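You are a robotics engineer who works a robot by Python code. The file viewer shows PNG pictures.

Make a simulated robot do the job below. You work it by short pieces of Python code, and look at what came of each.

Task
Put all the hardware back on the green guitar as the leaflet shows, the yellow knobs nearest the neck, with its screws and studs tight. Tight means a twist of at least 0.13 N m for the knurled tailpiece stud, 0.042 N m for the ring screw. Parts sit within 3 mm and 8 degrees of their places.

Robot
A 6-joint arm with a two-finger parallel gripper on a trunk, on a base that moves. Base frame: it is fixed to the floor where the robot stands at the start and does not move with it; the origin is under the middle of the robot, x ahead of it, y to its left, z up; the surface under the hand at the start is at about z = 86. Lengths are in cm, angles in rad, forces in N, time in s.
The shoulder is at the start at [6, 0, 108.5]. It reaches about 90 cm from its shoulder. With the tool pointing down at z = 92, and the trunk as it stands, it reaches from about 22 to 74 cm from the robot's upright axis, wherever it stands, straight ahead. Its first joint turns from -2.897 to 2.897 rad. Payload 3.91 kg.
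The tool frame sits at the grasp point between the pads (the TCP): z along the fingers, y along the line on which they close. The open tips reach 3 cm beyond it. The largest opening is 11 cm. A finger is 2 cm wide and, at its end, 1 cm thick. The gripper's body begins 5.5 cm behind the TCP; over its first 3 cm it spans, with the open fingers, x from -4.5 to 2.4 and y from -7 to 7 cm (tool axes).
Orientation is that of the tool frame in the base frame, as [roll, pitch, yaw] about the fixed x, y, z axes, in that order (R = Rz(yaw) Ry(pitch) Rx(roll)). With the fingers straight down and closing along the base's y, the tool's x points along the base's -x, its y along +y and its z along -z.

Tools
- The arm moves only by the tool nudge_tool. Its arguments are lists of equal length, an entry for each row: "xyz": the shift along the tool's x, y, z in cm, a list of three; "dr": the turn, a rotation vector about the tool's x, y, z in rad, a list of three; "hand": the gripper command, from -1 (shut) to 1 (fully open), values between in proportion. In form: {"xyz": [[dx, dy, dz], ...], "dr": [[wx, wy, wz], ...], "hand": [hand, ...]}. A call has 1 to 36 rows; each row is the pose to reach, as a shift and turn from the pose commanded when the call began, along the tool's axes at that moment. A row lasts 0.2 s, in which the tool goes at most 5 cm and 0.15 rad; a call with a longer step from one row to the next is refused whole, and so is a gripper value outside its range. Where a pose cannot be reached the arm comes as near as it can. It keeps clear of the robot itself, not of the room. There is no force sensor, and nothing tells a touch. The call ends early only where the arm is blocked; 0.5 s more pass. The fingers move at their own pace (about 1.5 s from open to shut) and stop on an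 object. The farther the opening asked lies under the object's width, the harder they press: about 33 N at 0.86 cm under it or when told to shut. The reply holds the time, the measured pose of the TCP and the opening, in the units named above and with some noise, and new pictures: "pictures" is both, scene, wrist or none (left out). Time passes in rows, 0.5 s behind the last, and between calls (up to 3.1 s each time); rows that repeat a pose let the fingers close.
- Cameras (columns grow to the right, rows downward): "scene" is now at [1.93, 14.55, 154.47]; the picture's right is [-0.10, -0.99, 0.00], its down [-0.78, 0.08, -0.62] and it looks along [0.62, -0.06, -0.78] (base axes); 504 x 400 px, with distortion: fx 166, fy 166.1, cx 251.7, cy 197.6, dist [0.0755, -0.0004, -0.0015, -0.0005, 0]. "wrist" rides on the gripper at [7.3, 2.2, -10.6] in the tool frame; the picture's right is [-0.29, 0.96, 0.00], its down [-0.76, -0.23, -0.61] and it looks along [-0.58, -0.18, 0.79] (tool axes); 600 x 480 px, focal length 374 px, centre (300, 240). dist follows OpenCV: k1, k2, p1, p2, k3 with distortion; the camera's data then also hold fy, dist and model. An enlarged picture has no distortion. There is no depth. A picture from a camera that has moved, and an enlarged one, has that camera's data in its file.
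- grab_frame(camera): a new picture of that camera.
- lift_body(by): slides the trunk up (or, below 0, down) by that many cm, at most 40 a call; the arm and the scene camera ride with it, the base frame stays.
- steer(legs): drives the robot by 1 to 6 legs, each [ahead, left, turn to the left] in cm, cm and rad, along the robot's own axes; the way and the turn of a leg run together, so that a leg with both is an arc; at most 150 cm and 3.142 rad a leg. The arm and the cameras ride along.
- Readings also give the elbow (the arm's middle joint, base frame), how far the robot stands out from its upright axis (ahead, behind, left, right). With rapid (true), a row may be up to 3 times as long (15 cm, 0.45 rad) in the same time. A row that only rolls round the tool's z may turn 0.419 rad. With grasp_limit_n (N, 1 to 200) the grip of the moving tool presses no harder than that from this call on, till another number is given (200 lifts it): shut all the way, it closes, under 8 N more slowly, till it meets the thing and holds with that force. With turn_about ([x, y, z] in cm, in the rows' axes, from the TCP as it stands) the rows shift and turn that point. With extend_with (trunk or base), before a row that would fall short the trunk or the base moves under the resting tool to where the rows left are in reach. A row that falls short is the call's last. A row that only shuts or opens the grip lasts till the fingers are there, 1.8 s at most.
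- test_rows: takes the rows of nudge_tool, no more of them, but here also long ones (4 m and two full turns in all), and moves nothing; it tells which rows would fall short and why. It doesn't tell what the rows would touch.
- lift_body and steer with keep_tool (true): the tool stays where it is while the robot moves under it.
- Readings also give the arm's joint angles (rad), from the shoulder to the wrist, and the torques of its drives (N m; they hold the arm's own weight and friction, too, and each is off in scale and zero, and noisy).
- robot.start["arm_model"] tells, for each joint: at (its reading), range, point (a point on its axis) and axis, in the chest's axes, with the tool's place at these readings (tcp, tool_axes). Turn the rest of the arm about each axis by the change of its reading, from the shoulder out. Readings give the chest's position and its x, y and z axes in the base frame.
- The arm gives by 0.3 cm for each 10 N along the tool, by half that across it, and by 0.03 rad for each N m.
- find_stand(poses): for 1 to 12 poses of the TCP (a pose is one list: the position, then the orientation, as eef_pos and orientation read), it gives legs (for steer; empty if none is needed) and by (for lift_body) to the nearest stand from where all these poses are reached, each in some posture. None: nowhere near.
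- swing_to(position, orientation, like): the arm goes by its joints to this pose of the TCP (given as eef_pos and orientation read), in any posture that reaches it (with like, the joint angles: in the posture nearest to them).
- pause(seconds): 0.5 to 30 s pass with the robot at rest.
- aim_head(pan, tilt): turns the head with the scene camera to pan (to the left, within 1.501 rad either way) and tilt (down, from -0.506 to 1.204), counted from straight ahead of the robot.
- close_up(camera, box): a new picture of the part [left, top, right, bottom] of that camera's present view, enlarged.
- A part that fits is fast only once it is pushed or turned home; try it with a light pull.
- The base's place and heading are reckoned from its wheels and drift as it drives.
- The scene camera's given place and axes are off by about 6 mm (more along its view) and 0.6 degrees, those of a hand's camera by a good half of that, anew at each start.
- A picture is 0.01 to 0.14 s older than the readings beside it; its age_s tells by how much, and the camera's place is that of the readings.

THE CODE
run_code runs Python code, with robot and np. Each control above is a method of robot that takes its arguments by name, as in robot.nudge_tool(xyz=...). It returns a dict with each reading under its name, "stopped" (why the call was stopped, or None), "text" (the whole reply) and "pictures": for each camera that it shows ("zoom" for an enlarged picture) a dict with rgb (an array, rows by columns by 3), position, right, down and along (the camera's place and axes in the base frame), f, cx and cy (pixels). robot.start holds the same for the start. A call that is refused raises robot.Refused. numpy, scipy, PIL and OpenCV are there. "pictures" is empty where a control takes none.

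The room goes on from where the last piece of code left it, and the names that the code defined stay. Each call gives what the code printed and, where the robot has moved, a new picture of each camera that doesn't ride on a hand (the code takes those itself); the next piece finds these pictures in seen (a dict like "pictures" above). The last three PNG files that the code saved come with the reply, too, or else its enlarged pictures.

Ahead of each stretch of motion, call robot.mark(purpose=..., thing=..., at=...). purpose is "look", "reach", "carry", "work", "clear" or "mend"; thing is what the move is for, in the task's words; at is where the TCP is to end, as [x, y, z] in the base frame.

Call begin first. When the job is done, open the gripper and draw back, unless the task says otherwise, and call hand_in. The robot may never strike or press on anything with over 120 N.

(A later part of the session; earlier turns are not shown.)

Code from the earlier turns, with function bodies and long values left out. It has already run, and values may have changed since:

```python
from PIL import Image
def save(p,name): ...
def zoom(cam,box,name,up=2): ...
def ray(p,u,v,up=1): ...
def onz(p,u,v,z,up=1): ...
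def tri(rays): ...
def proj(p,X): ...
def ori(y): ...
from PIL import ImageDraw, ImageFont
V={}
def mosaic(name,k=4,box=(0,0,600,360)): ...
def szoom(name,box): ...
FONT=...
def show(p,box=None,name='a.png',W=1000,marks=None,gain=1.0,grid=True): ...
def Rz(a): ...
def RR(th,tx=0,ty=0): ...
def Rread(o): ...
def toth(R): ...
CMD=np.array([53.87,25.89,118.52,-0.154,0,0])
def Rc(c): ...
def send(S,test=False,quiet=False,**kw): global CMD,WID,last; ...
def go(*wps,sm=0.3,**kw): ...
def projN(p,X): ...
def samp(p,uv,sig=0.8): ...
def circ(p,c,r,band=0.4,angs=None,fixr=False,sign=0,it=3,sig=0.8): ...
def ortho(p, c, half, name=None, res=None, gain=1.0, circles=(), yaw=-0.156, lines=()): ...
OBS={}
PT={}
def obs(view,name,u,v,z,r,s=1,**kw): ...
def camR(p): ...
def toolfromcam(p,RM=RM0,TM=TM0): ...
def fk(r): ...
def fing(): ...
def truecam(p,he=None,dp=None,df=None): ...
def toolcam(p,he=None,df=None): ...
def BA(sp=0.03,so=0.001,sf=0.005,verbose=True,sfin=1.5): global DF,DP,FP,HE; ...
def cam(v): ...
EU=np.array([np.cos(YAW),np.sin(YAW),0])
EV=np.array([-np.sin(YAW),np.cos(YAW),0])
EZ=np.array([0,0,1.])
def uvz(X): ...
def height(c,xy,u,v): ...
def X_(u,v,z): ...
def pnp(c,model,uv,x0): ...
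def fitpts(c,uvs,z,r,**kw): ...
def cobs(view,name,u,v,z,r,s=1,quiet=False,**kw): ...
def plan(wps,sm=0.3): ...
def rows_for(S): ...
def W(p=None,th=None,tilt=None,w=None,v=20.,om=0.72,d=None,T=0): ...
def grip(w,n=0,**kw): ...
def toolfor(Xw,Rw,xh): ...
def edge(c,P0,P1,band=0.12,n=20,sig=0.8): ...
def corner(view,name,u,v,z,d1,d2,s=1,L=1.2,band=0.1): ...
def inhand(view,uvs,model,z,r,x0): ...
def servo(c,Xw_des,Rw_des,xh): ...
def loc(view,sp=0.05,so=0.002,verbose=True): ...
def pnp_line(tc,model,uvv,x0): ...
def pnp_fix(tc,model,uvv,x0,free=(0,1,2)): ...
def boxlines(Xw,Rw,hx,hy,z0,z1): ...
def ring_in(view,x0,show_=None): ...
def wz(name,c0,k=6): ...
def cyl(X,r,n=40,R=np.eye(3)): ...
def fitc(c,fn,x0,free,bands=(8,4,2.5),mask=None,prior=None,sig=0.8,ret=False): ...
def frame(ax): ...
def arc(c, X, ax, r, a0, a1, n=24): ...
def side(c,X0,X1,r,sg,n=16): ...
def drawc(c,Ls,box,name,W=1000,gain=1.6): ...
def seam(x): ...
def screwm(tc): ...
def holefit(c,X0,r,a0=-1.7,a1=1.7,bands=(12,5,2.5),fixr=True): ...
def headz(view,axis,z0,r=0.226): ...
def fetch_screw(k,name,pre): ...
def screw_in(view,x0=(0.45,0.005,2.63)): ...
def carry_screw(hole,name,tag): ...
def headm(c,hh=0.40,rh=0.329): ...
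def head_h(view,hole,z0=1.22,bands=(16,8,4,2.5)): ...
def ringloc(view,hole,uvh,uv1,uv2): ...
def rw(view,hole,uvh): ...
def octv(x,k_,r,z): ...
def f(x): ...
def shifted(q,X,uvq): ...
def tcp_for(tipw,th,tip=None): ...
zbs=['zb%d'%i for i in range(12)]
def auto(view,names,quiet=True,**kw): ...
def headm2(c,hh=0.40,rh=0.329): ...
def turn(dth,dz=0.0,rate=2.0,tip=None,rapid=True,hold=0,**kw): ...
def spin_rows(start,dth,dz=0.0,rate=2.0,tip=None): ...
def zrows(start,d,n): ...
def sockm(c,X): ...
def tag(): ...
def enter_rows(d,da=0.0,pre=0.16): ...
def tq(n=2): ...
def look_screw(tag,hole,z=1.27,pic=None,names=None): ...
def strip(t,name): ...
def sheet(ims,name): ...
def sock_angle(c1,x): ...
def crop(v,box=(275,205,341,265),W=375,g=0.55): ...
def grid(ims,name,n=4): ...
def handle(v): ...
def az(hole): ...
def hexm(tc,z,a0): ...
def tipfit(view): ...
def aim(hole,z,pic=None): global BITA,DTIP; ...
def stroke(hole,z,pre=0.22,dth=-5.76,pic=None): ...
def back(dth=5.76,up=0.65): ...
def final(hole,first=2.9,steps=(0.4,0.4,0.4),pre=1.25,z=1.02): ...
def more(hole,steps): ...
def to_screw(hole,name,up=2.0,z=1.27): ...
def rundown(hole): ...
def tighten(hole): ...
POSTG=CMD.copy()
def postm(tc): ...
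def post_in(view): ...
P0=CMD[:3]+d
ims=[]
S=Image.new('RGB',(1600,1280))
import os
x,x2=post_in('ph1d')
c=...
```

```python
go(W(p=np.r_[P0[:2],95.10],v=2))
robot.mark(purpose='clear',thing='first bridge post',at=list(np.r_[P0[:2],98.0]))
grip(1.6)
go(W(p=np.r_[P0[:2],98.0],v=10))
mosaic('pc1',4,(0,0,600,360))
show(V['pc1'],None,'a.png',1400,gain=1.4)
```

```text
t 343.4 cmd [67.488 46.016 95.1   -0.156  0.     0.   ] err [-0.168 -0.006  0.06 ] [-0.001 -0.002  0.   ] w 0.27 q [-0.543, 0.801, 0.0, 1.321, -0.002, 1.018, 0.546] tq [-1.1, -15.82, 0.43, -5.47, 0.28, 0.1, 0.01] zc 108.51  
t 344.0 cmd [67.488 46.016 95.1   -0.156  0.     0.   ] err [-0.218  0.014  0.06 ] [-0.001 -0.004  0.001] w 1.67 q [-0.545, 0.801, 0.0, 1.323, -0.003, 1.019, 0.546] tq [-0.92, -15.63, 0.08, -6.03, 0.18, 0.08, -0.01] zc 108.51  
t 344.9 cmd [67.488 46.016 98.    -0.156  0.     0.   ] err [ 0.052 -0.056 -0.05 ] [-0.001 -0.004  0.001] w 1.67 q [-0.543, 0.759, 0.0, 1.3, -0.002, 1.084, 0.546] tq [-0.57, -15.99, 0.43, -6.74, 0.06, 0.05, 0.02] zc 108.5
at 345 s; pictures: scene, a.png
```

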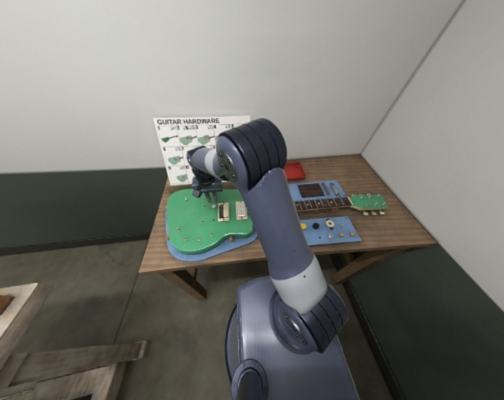

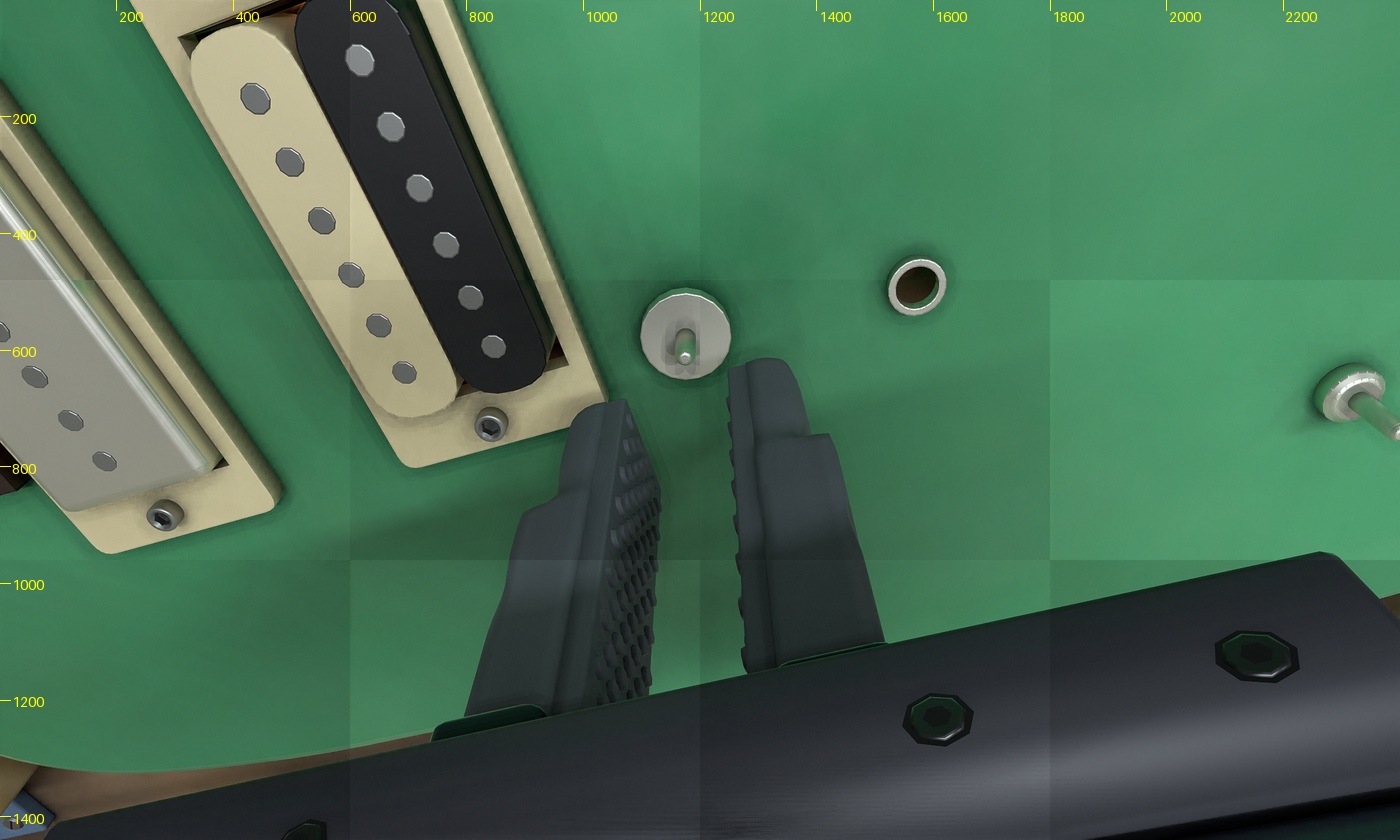

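```python
print(auto('pc1',zbs)); c=loc('pc1')
s=2400/1400
X,r,e=circ(c,onz(c,685*s,336*s,92.06),0.885,band=0.1); print('wheel',uvz(X),r,e)
for k,(u,v) in {'ph1':(997,527),'ph1b':(1028,598),'pc1':(917*s,287*s)}.items():
    cc=cam(k)
    X,r,e=circ(cc,onz(cc,u,v,91.85),0.58,band=0.12); X2,r2,e2=circ(cc,X,0.43,band=0.12); print(k,uvz(X),r,e,uvz(X2),r2,e2)
    OBS[(k,'bu1')]=proj(cc,X)
print(uvz(tri([ray(cam(k),*OBS[(k,'bu1')]) for k in ('ph1','ph1b','pc1')])[0]) if isinstance(tri([ray(cam(k),*OBS[(k,'bu1')]) for k in ('ph1','ph1b','pc1')]),tuple) else uvz(tri([ray(cam(k),*OBS[(k,'bu1')]) for k in ('ph1','ph1b','pc1')])))
print(uvz(PT['w2']),uvz(POSTG[:3]), [ (k,uvz(PT[k])) for k in PT if k.startswith('w')])
G2=POSTG[:3]+ (PT['w2']-PT['w1']) if 'w1' in PT else POSTG[:3]-4.52*EV+0.02*EU
G2[2]=POSTG[2]
print(G2)
robot.mark(purpose='reach',thing='second bridge post',at=list(G2))
go(W(p=G2+5.0*EZ,v=22),W(p=G2+1.3*EZ,v=10))
mosaic('pg2',4,(0,0,600,360))
show(V['pg2'],None,'a.png',1400,gain=1.4)
```

```text
12
loc pc1 12 dp [-0.126  0.058 -0.049] [-0.139  1.185  2.209] res [-0.5  0.1 -0.3  0.  -0.1  0.2  0.   0.3  0.2  0.4 -0.2  0.3 -0.3  0.1  0.6 -0.7  0.6 -0.7  0.7 -0.8  0.2 -0.3 -0.9  0.5]
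wheel [58.905 55.822 92.06 ] 0.8953933149341625 0.0025832388919842
ph1 [59.317 60.424 91.85 ] 0.5575930818487245 0.0015008770479237607 [59.316 60.424 91.85 ] 0.4175163072351294 0.001782666721872439
ph1b [59.308 60.415 91.85 ] 0.5570262072255399 0.0018135274252266058 [59.308 60.415 91.85 ] 0.4163861836082222 0.0010945860150680664
pc1 [59.295 60.397 91.85 ] 0.5554835729406589 0.0013986506200621563 [59.295 60.399 91.85 ] 0.4154540813754529 0.001683321791484591
[59.233 60.387 92.01 ]
[40.573  6.552 88.809] [41.233 11.116 91.926] [('w1', array([40.553, 11.067, 88.845])), ('w2', array([40.573,  6.552, 88.809]))]
[41.777  0.111 91.926]
t 349.1 cmd [41.777  0.111 93.226 -0.156  0.     0.   ] err [-0.007 -0.061  0.074] [-0.001 -0.002  0.   ] w 1.67 q [0.73, 0.511, 0.0, 1.946, -0.003, 0.682, -0.724] tq [-0.85, -10.9, 0.24, -4.12, -0.02, -0.01, 0.05] zc 108.56
at 349 s; pictures: scene, a.png
```

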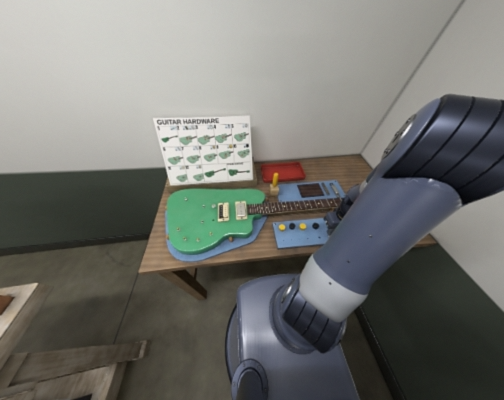

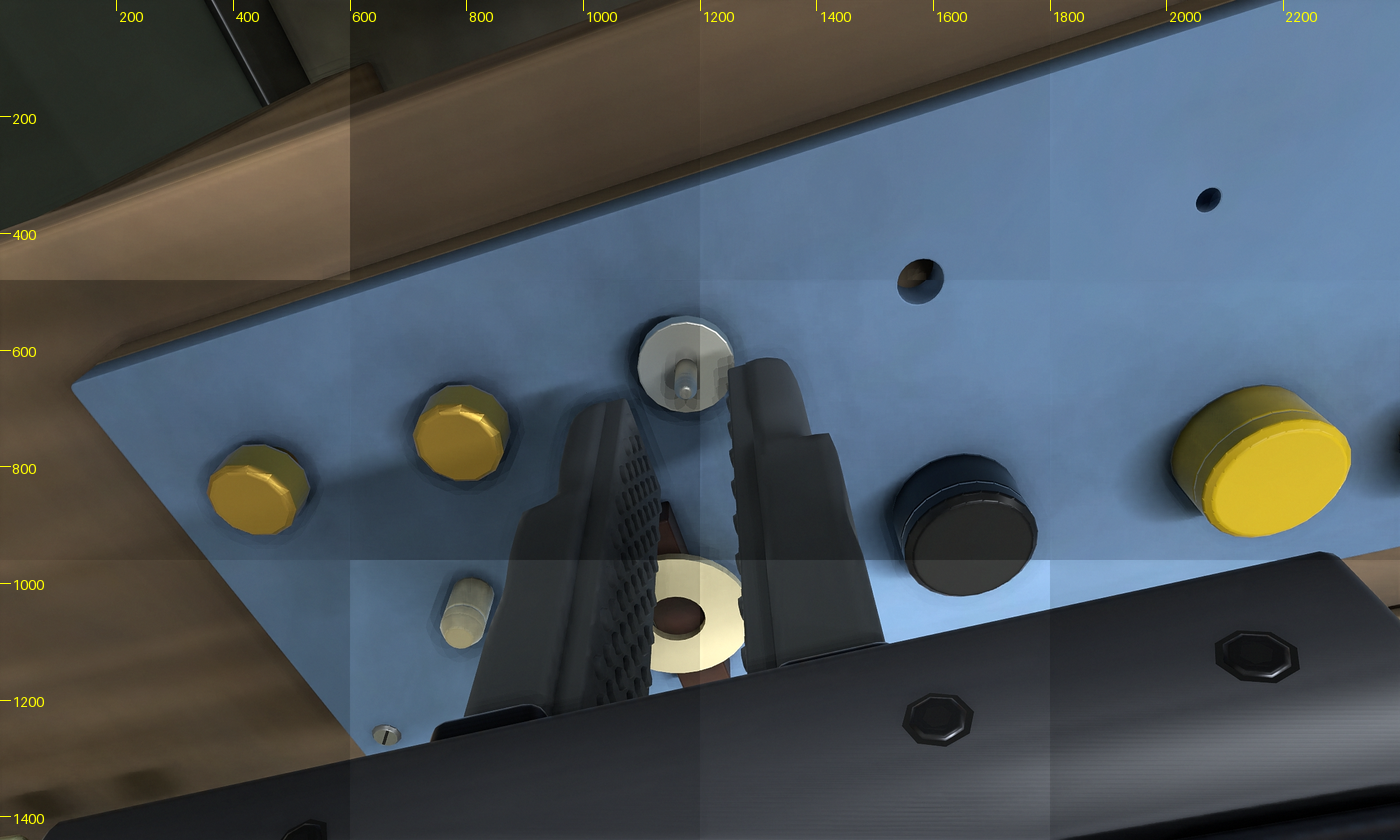

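```python
tc=toolcam(V['pg2'])
c=cam('pg2'); X,r,e=circ(c,onz(c,686*s,367*s,88.83),0.885,band=0.1,angs=np.linspace(0,2*np.pi,60)); print('wheel',uvz(X),r,e,'in tool',c['toolR'].T@(X-c['tool']))
def smos(name,box,k=6):
    tw,th=84,67
    x0,y0,x1,y1=box; nx=int(np.ceil((x1-x0)/tw)); ny=int(np.ceil((y1-y0)/th)); rows=[]
    for j in range(ny):
        rows.append(np.concatenate([np.asarray(robot.close_up(camera='scene',box=[x0+i*tw,y0+j*th,x0+(i+1)*tw,y0+(j+1)*th])['pictures']['zoom']['rgb']) for i in range(nx)],1))
    return np.concatenate(rows,0)
for i,b in enumerate([(150,116,210,164),(198,114,258,162),(160,146,220,194)]):
    p=szoom('lf%d'%i,list(b)); show(p,None,'abc'[i]+'.png',1200,grid=False)
```

```text
wheel [40.594  6.629 88.83 ] 0.8870642555672291 0.003556966523505234 in tool [0.619 0.062 4.294]
at 349 s; pictures: a.png, b.png, c.png
```

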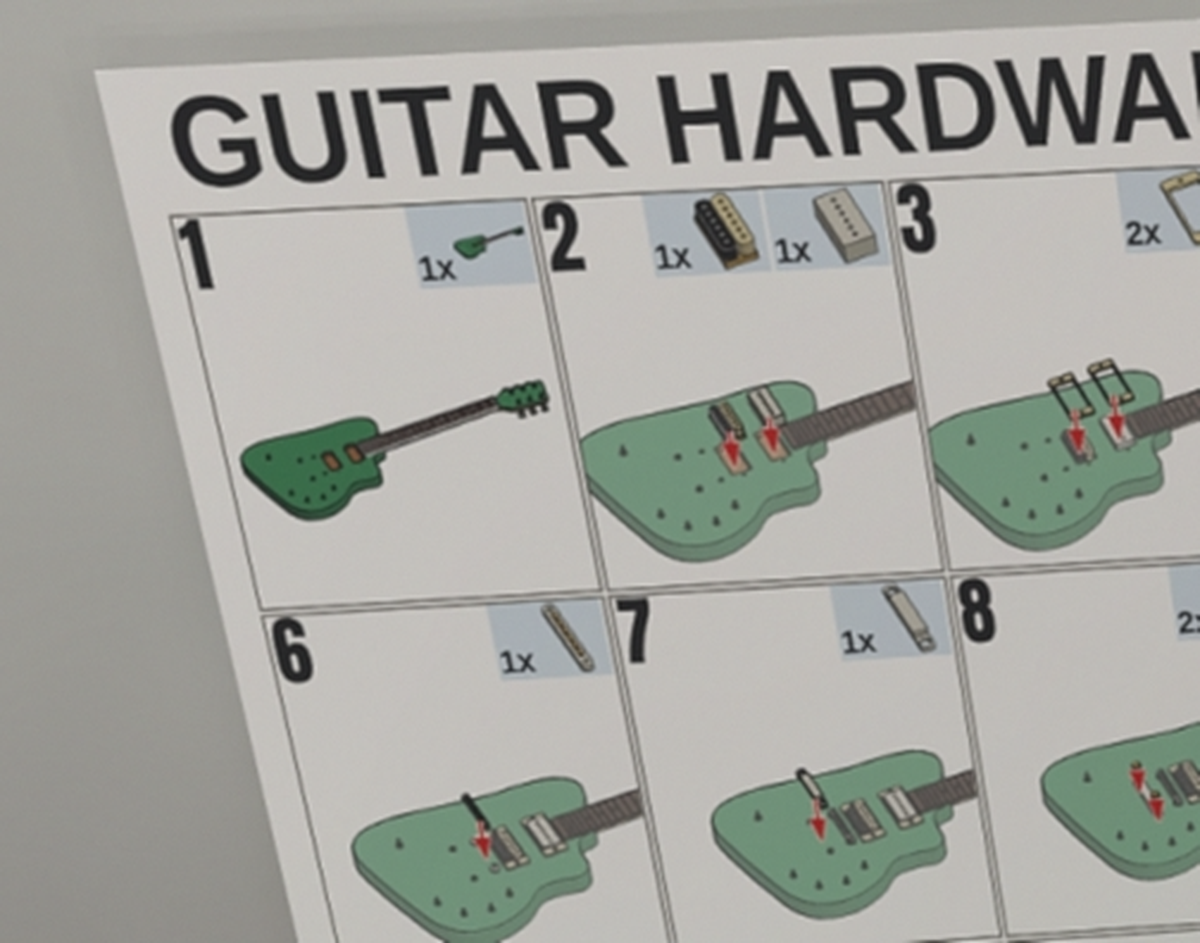

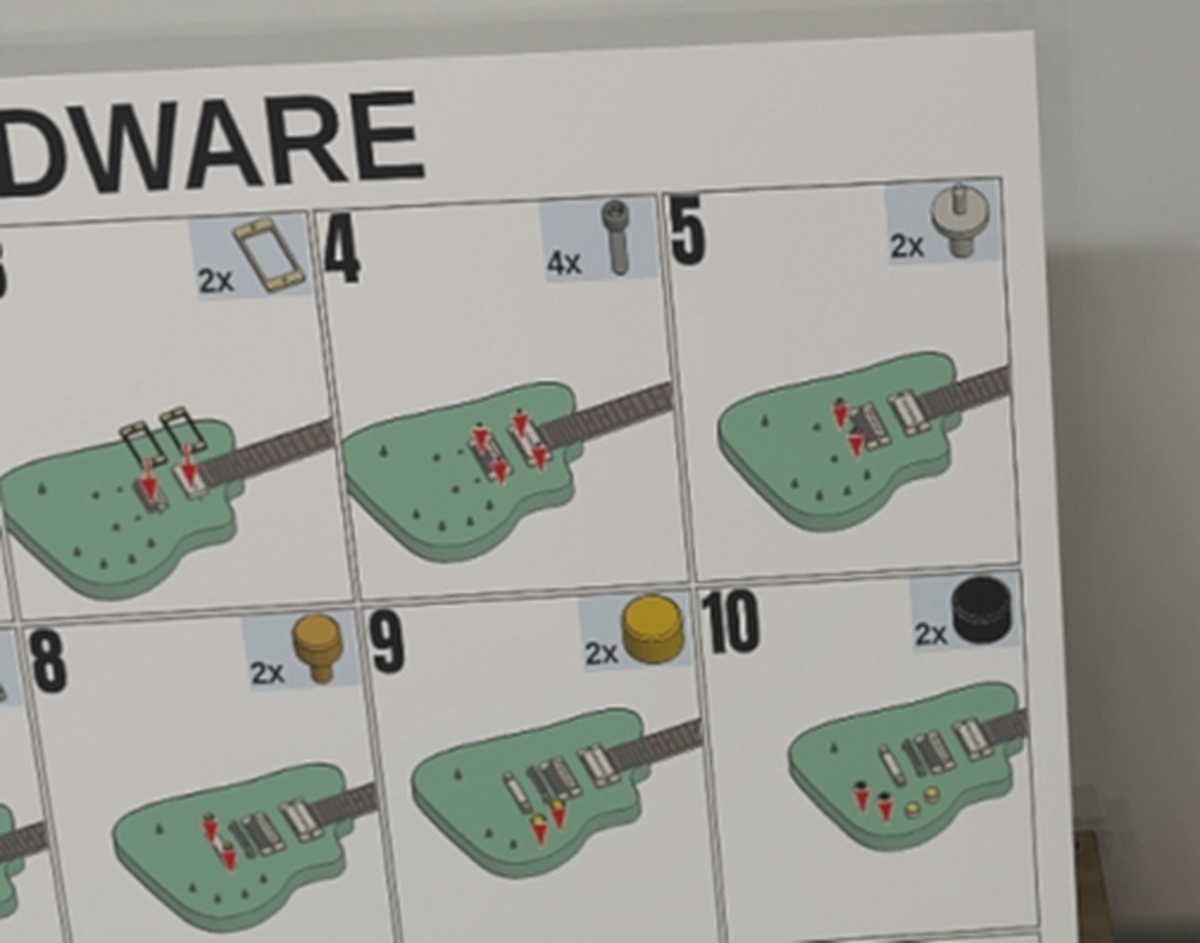

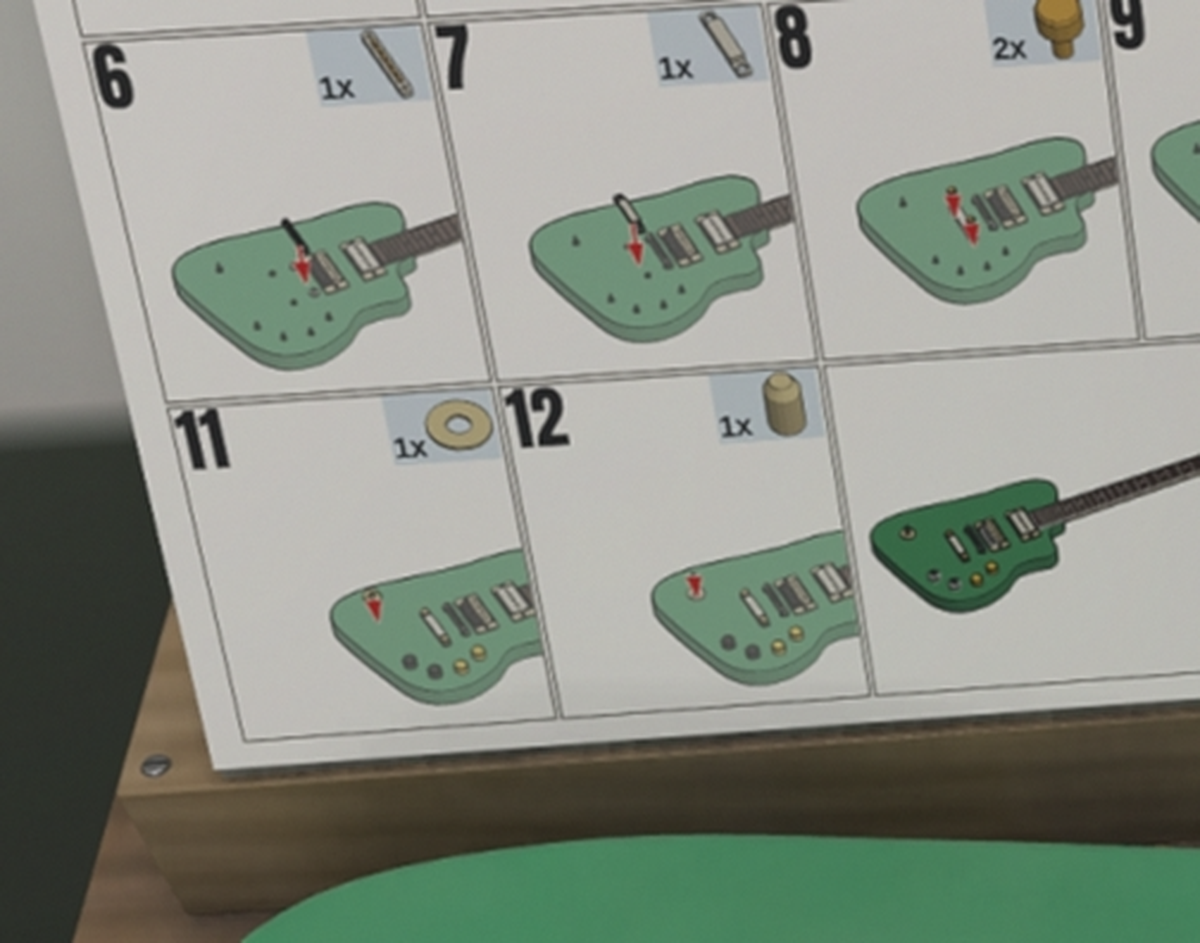

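```python
G2=G2+0.04*EV-0.03*EU
go(W(p=G2,v=5))
grip(0.0,1,grasp_limit_n=25)
robot.mark(purpose='carry',thing='second bridge post',at=list(X_(52.03,55.83,97.0)))
go(W(p=G2+2.8*EZ,v=6))
mosaic('pg3',4,(0,0,600,360))
x,x2=post_in('pg3')
tc=toolcam(V['pg3'])
drawc(tc,postm(tc)(x),(1040,520,1320,780),'a.png')
```

```text
t 350.2 cmd [41.754  0.155 91.926 -0.156  0.     0.   ] err [-0.064 -0.045  0.014] [-0.001 -0.002  0.   ] w 1.67 q [0.73, 0.545, 0.0, 1.955, -0.003, 0.641, -0.726] tq [-1.2, -10.92, 0.35, -4.11, 0.03, -0.04, 0.08] zc 108.56  
t 351.1 cmd [41.754  0.155 91.926 -0.156  0.     0.   ] err [-0.034 -0.075 -0.036] [-0.002 -0.001  0.001] w 0.24 q [0.73, 0.546, 0.0, 1.953, -0.003, 0.641, -0.724] tq [-0.93, -11.28, 0.46, -4.34, -0.08, 0.11, 0.08] zc 108.56  
t 352.2 cmd [41.754  0.155 94.726 -0.156  0.     0.   ] err [-0.054  0.075  0.054] [-0.001 -0.001  0.001] w 0.24 q [0.73, 0.471, 0.0, 1.941, -0.003, 0.73, -0.724] tq [-0.35, -10.4, 0.27, -4.96, 0.05, 0.08, 0.0] zc 108.56  
z fixed [ 0.482 -0.018  3.1   -0.022  0.   ] 0.4050199950512618
y fixed [ 0.527  0.003  2.972 -0.039  0.   ] 0.3016130145748445
at 352 s; pictures: scene, a.png
```

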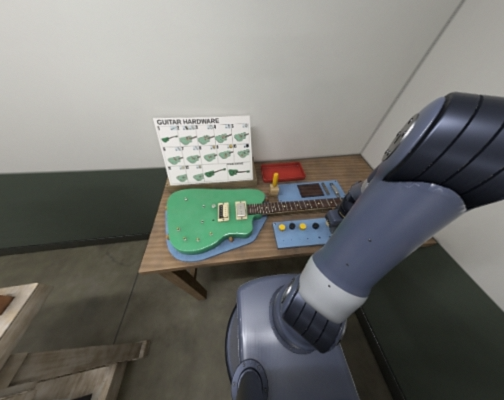

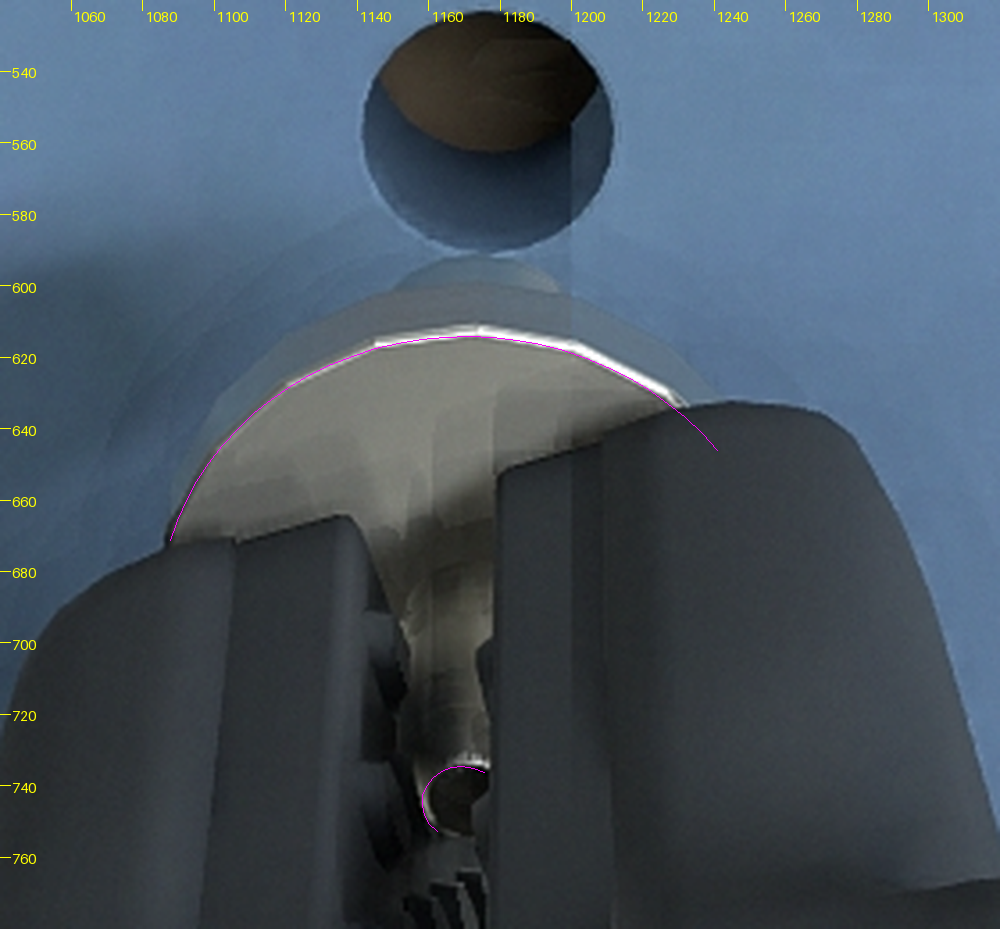

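```python
P1=P0+(PT['h2']-PT['h1']); P1[2]=97.0
print(uvz(P1))
go(W(p=X_(43.0,14,99.0),v=20),W(p=P1+2.5*EZ-3*EV,v=22),W(p=P1+1.2*EZ,v=12),W(p=P1,v=6))
mosaic('ph2',4,(0,0,600,360))
print(auto('ph2',zbs)); c=loc('ph2')
H2,r,e=holefit(c,PT['h2'],0.423,a0=-1.5,a1=1.5)
print('hole',uvz(H2),r,e,uvz(PT['h2']))
x,x2=post_in('ph2'); tc=toolcam(V['ph2'])
ax=np.array([x[3],x[4],1]); print('wheel',uvz(c['tool']+c['toolR']@x[:3]),'tip',uvz(c['tool']+c['toolR']@(x[:3]+1.7*ax)))
Ls=[cyl(H2,0.423)]+[c['tool']+L@c['toolR'].T for L in postm(tc)(x)]+[c['tool']+cyl(x[:3]+ax*1.7,0.39)@c['toolR'].T]
drawc(c,Ls,(1040,520,1320,780),'b.png')
show(V['ph2'],None,'a.png',1400,gain=1.4)
```

```text
[52.12  55.942 97.   ]
t 356.5 cmd [60.179 47.165 97.    -0.156  0.     0.   ] err [-0.059 -0.015 -0.01 ] [-0.002 -0.003  0.002] w 0.24 q [-0.628, 0.641, 0.0, 1.546, -0.002, 0.956, 0.632] tq [-0.05, -14.93, 0.28, -5.66, -0.02, -0.03, -0.02] zc 108.48  
7
loc ph2 7 dp [0.055 0.143 0.052] [-1.023 -0.998  1.572] res [-0.3  0.2  0.   0.4  0.2  0.4  0.2  0.3 -0.2  0.3  0.7 -1.3 -0.3 -0.4]
hole [51.531 55.775 91.511] 0.423 0.25862236336636224 [51.526 55.79  91.511]
z fixed [0.508 0.006 3.1   0.039 0.   ] 0.3088168497577903
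y fixed [0.505 0.003 3.108 0.04  0.   ] 0.34175760400190897
wheel [51.569 55.85  93.88 ] tip [51.503 55.845 92.18 ]
at 356 s; pictures: scene, b.png, a.png
```

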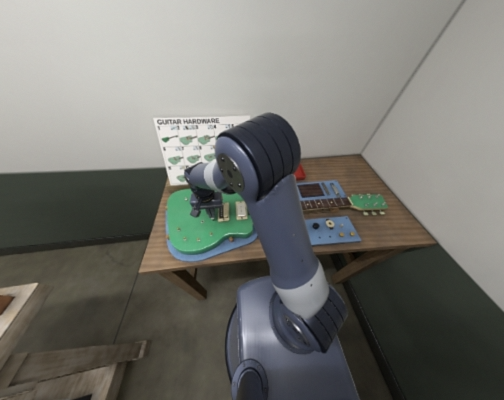

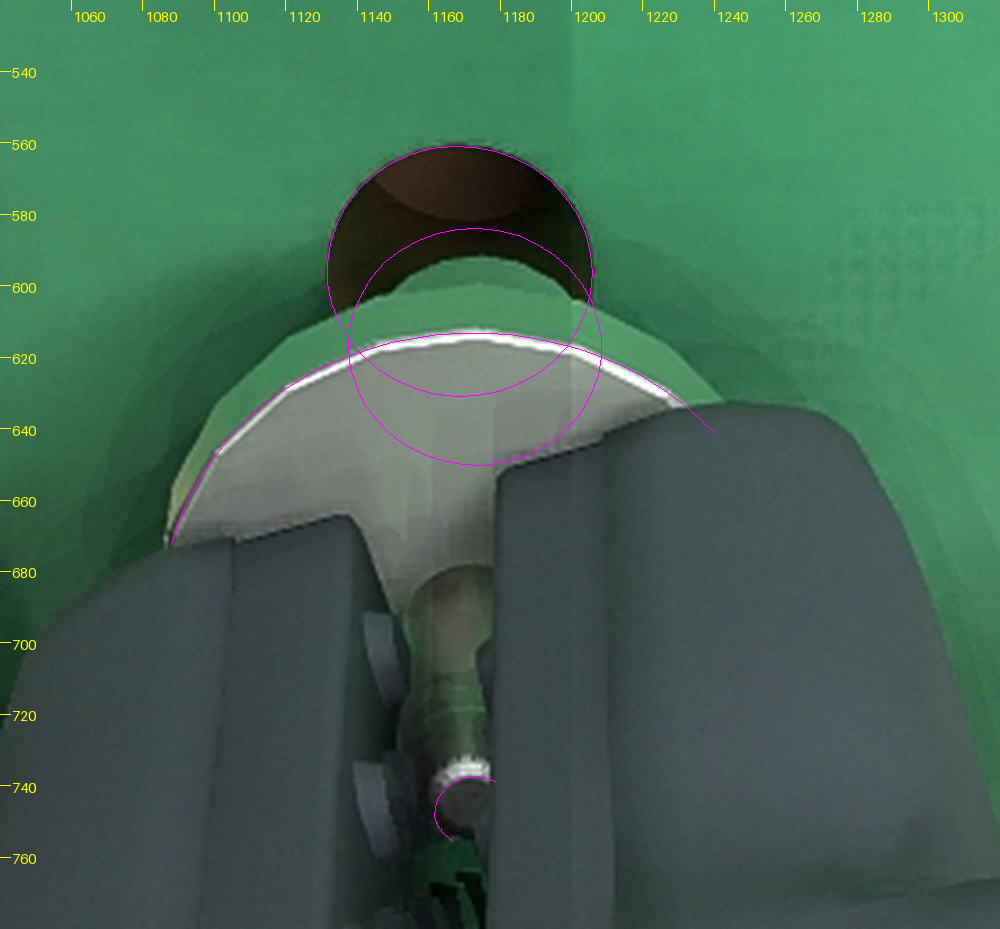

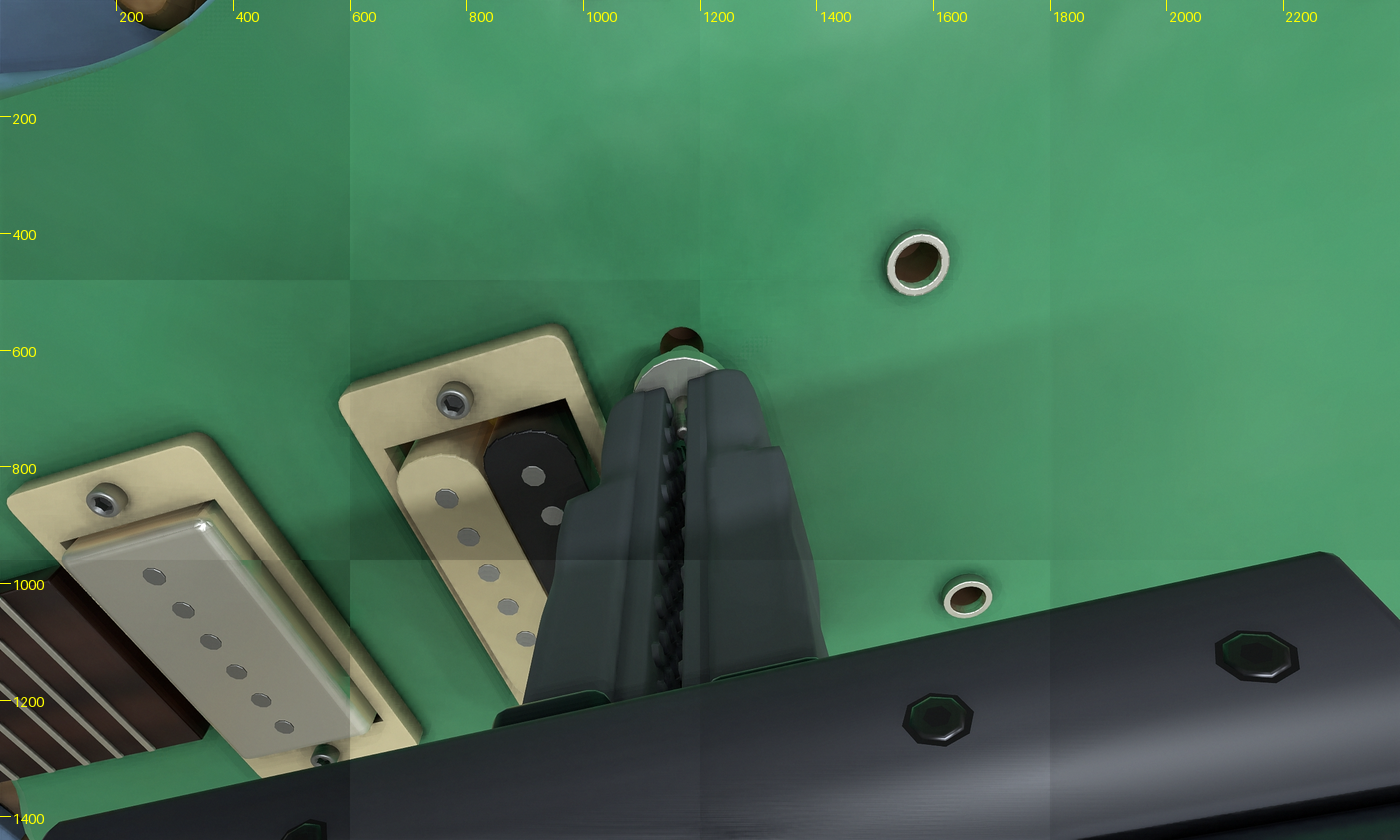

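```python
P1=P1-0.045*EU-0.055*EV
go(W(p=P1-0.4*EZ,v=3),W(p=P1-2.05*EZ,v=2))
mosaic('ph2b',4,(0,0,600,360))
print(auto('ph2b',zbs)); c=loc('ph2b'); x,x2=post_in('ph2b'); print('wheel',uvz(c['tool']+c['toolR']@x[:3]))
show(V['ph2b'],None,'a.png',1400,gain=1.4)
```

```text
t 358.0 cmd [60.126 47.118 94.95  -0.156  0.     0.   ] err [ 0.044 -0.068  0.21 ] [-0.001 -0.002  0.   ] w 0.24 q [-0.628, 0.672, 0.0, 1.564, -0.002, 0.906, 0.632] tq [-1.13, -11.88, 0.26, -4.41, 0.34, 0.03, -0.02] zc 108.5  
6
loc ph2b 6 dp [0.006 0.03  0.021] [-1.193 -0.078  1.25 ] res [-0.3  0.5  0.2 -0.1  0.   0.3 -0.1  0.7  0.5 -1.4 -0.3 -0.2]
z fixed [0.51  0.004 3.1   0.039 0.   ] 0.32463323168541763
y fixed [0.51  0.003 3.097 0.037 0.   ] 0.4465404669455984
wheel [51.479 55.801 92.056]
at 358 s; pictures: scene, a.png
```

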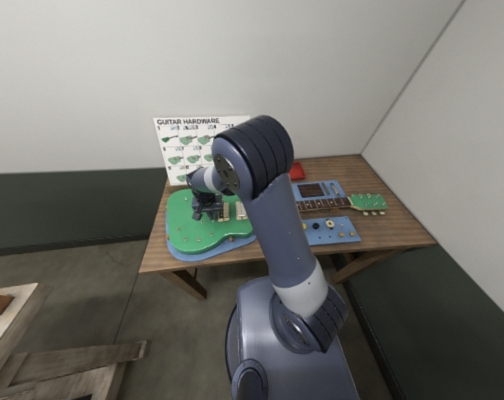

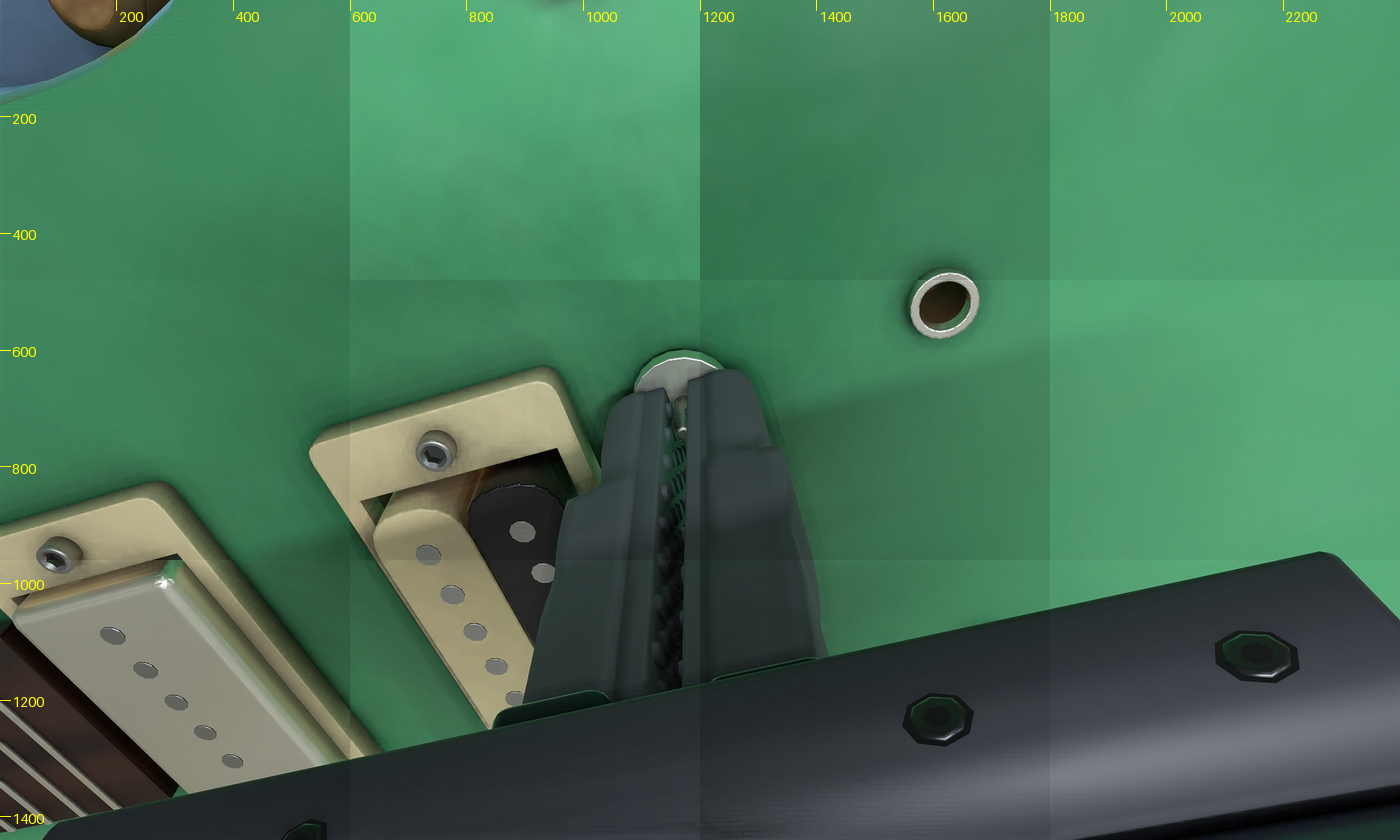

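```python
Xb=X_(68,-2.5,87.6); Xt=X_(67.3,-7.3,87.6)
good=[]
for k,p in V.items():
    try:
        if 'cmd' not in p or p['cmd'] is None: 
            if k not in ('A','B','C','F'): continue
        c=cam(k); H_,W_=np.asarray(c['rgb']).shape[:2]
        for nm,X in (('b',Xb),('t',Xt)):
            u=proj(c,X); dd=(X-c['position'])@c['along']
            if dd>3 and 0<u[0]<W_ and 0<u[1]<H_: good.append((k,nm,round(c['f']/dd)))
    except Exception as e: pass
print(good)
ortho(cam('W'),X_(67.5,-4.5,87.5),(6,6),'a.png',gain=1.4,res=0.012)
ortho(cam('F'),X_(67.5,-4.5,87.5),(6,6),'b.png',gain=1.4,res=0.012)
```

```text
[('A', 'b', 27), ('A', 't', 27), ('F', 'b', 40), ('F', 't', 41), ('G', 'b', 52), ('G', 't', 50), ('W', 'b', 94), ('X', 'b', 117)]
at 358 s; pictures: a.png, b.png
```

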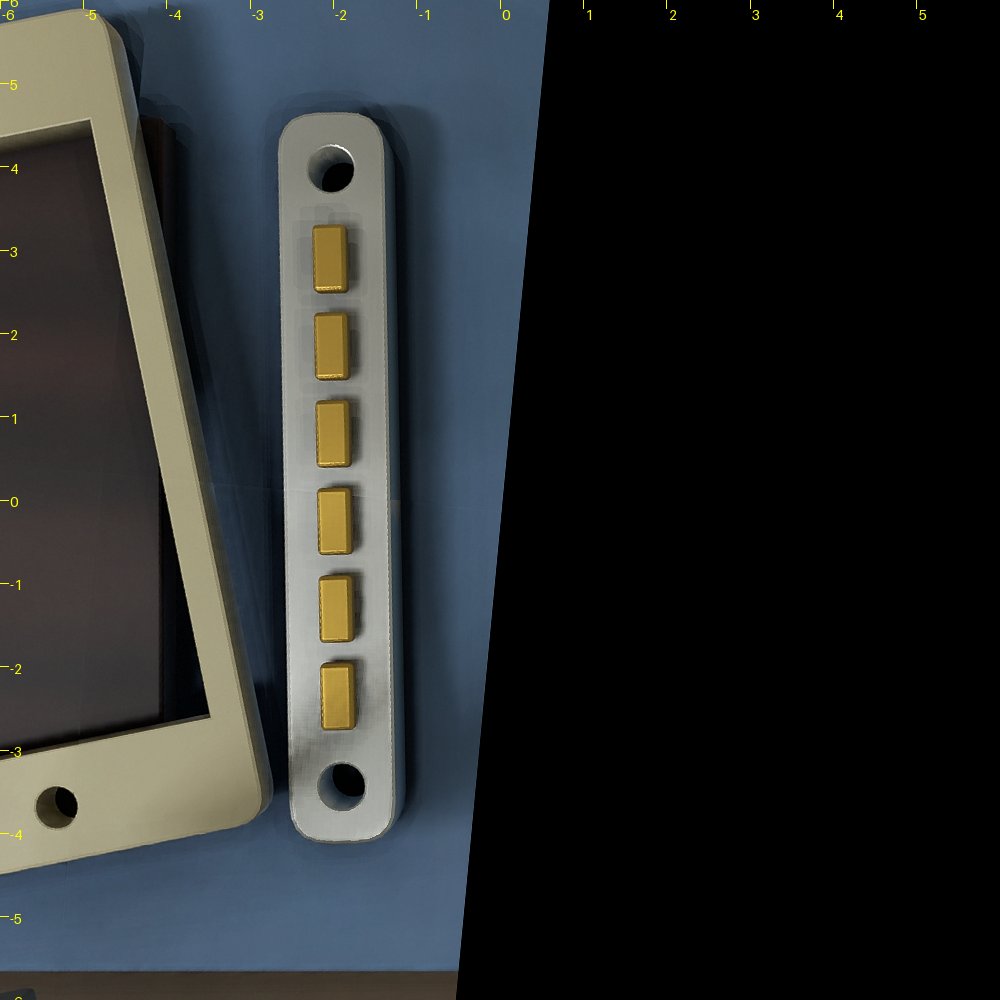

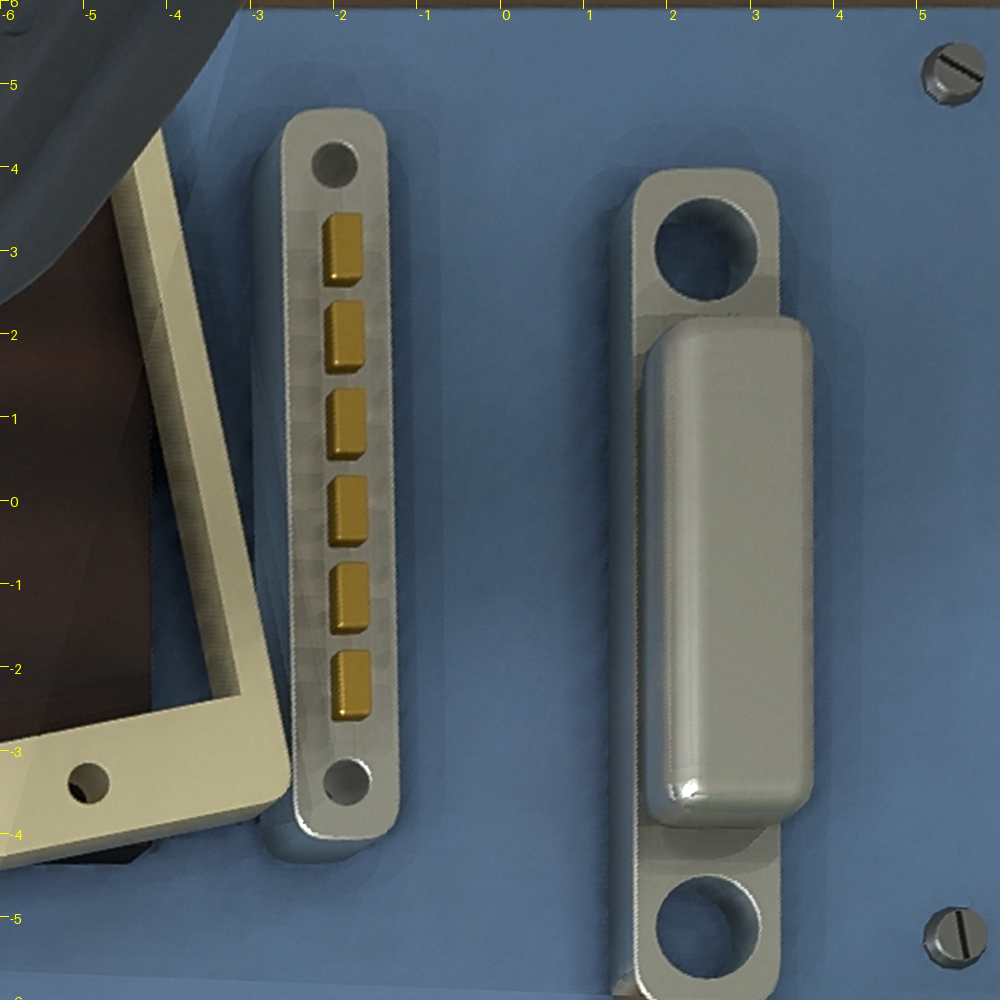

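```python
robot.mark(purpose='clear',thing='second bridge post',at=list(np.r_[P1[:2],98.0]))
send([np.r_[P1[:2],95.1,CMD[3:],0.0],np.r_[P1[:2],95.1,CMD[3:],2.1]][:1]+[np.r_[P1[:2],95.1,CMD[3:],1.6]]*2)
go(W(p=np.r_[P1[:2],98.0],v=10))
mosaic('pc2',4,(0,0,600,360))
print(auto('pc2',zbs)); c=loc('pc2')
show(V['pc2'],None,'a.png',1400,gain=1.4)
GB=X_(67.85,-2.5,89.97)
robot.mark(purpose='reach',thing='bridge',at=list(GB))
go(W(p=X_(58.5,25,99.0),w=2.1,v=22),W(p=GB+6.5*EZ,v=22),W(p=GB+3.0*EZ,v=10))
mosaic('br0',4,(0,0,600,360))
show(V['br0'],None,'b.png',1400,gain=1.4)
```

```text
t 358.9 cmd [60.126 47.118 95.1   -0.156  0.     0.   ] err [-0.006 -0.068  0.06 ] [-0.001 -0.004  0.001] w 1.64 q [-0.628, 0.672, 0.0, 1.564, -0.002, 0.908, 0.632] tq [0.03, -13.59, 0.37, -5.55, 0.0, -0.11, -0.03] zc 108.48  
t 359.9 cmd [60.126 47.118 98.    -0.156  0.     0.   ] err [-0.016  0.052  0.03 ] [-0.001 -0.004  0.001] w 1.64 q [-0.628, 0.62, 0.0, 1.545, -0.003, 0.977, 0.632] tq [-0.88, -14.26, 0.42, -6.12, 0.04, 0.04, 0.08] zc 108.48  
4
loc pc2 4 dp [-0.05  -0.026 -0.011] [-0.135  0.487  0.647] res [ 0.6 -0.2 -0.1  0.3 -0.1 -0.1 -0.5 -0.2]
t 364.5 cmd [ 66.638 -13.011  92.97   -0.156   0.      0.   ] err [-0.018 -0.069 -0.08 ] [-0.001 -0.004  0.001] w 2.03 q [0.552, 1.079, 0.0, 0.859, -0.002, 1.203, -0.548] tq [-0.87, -20.98, 0.33, -7.06, 0.01, -0.02, 0.05] zc 108.51
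at 365 s; pictures: scene, a.png, b.png
```

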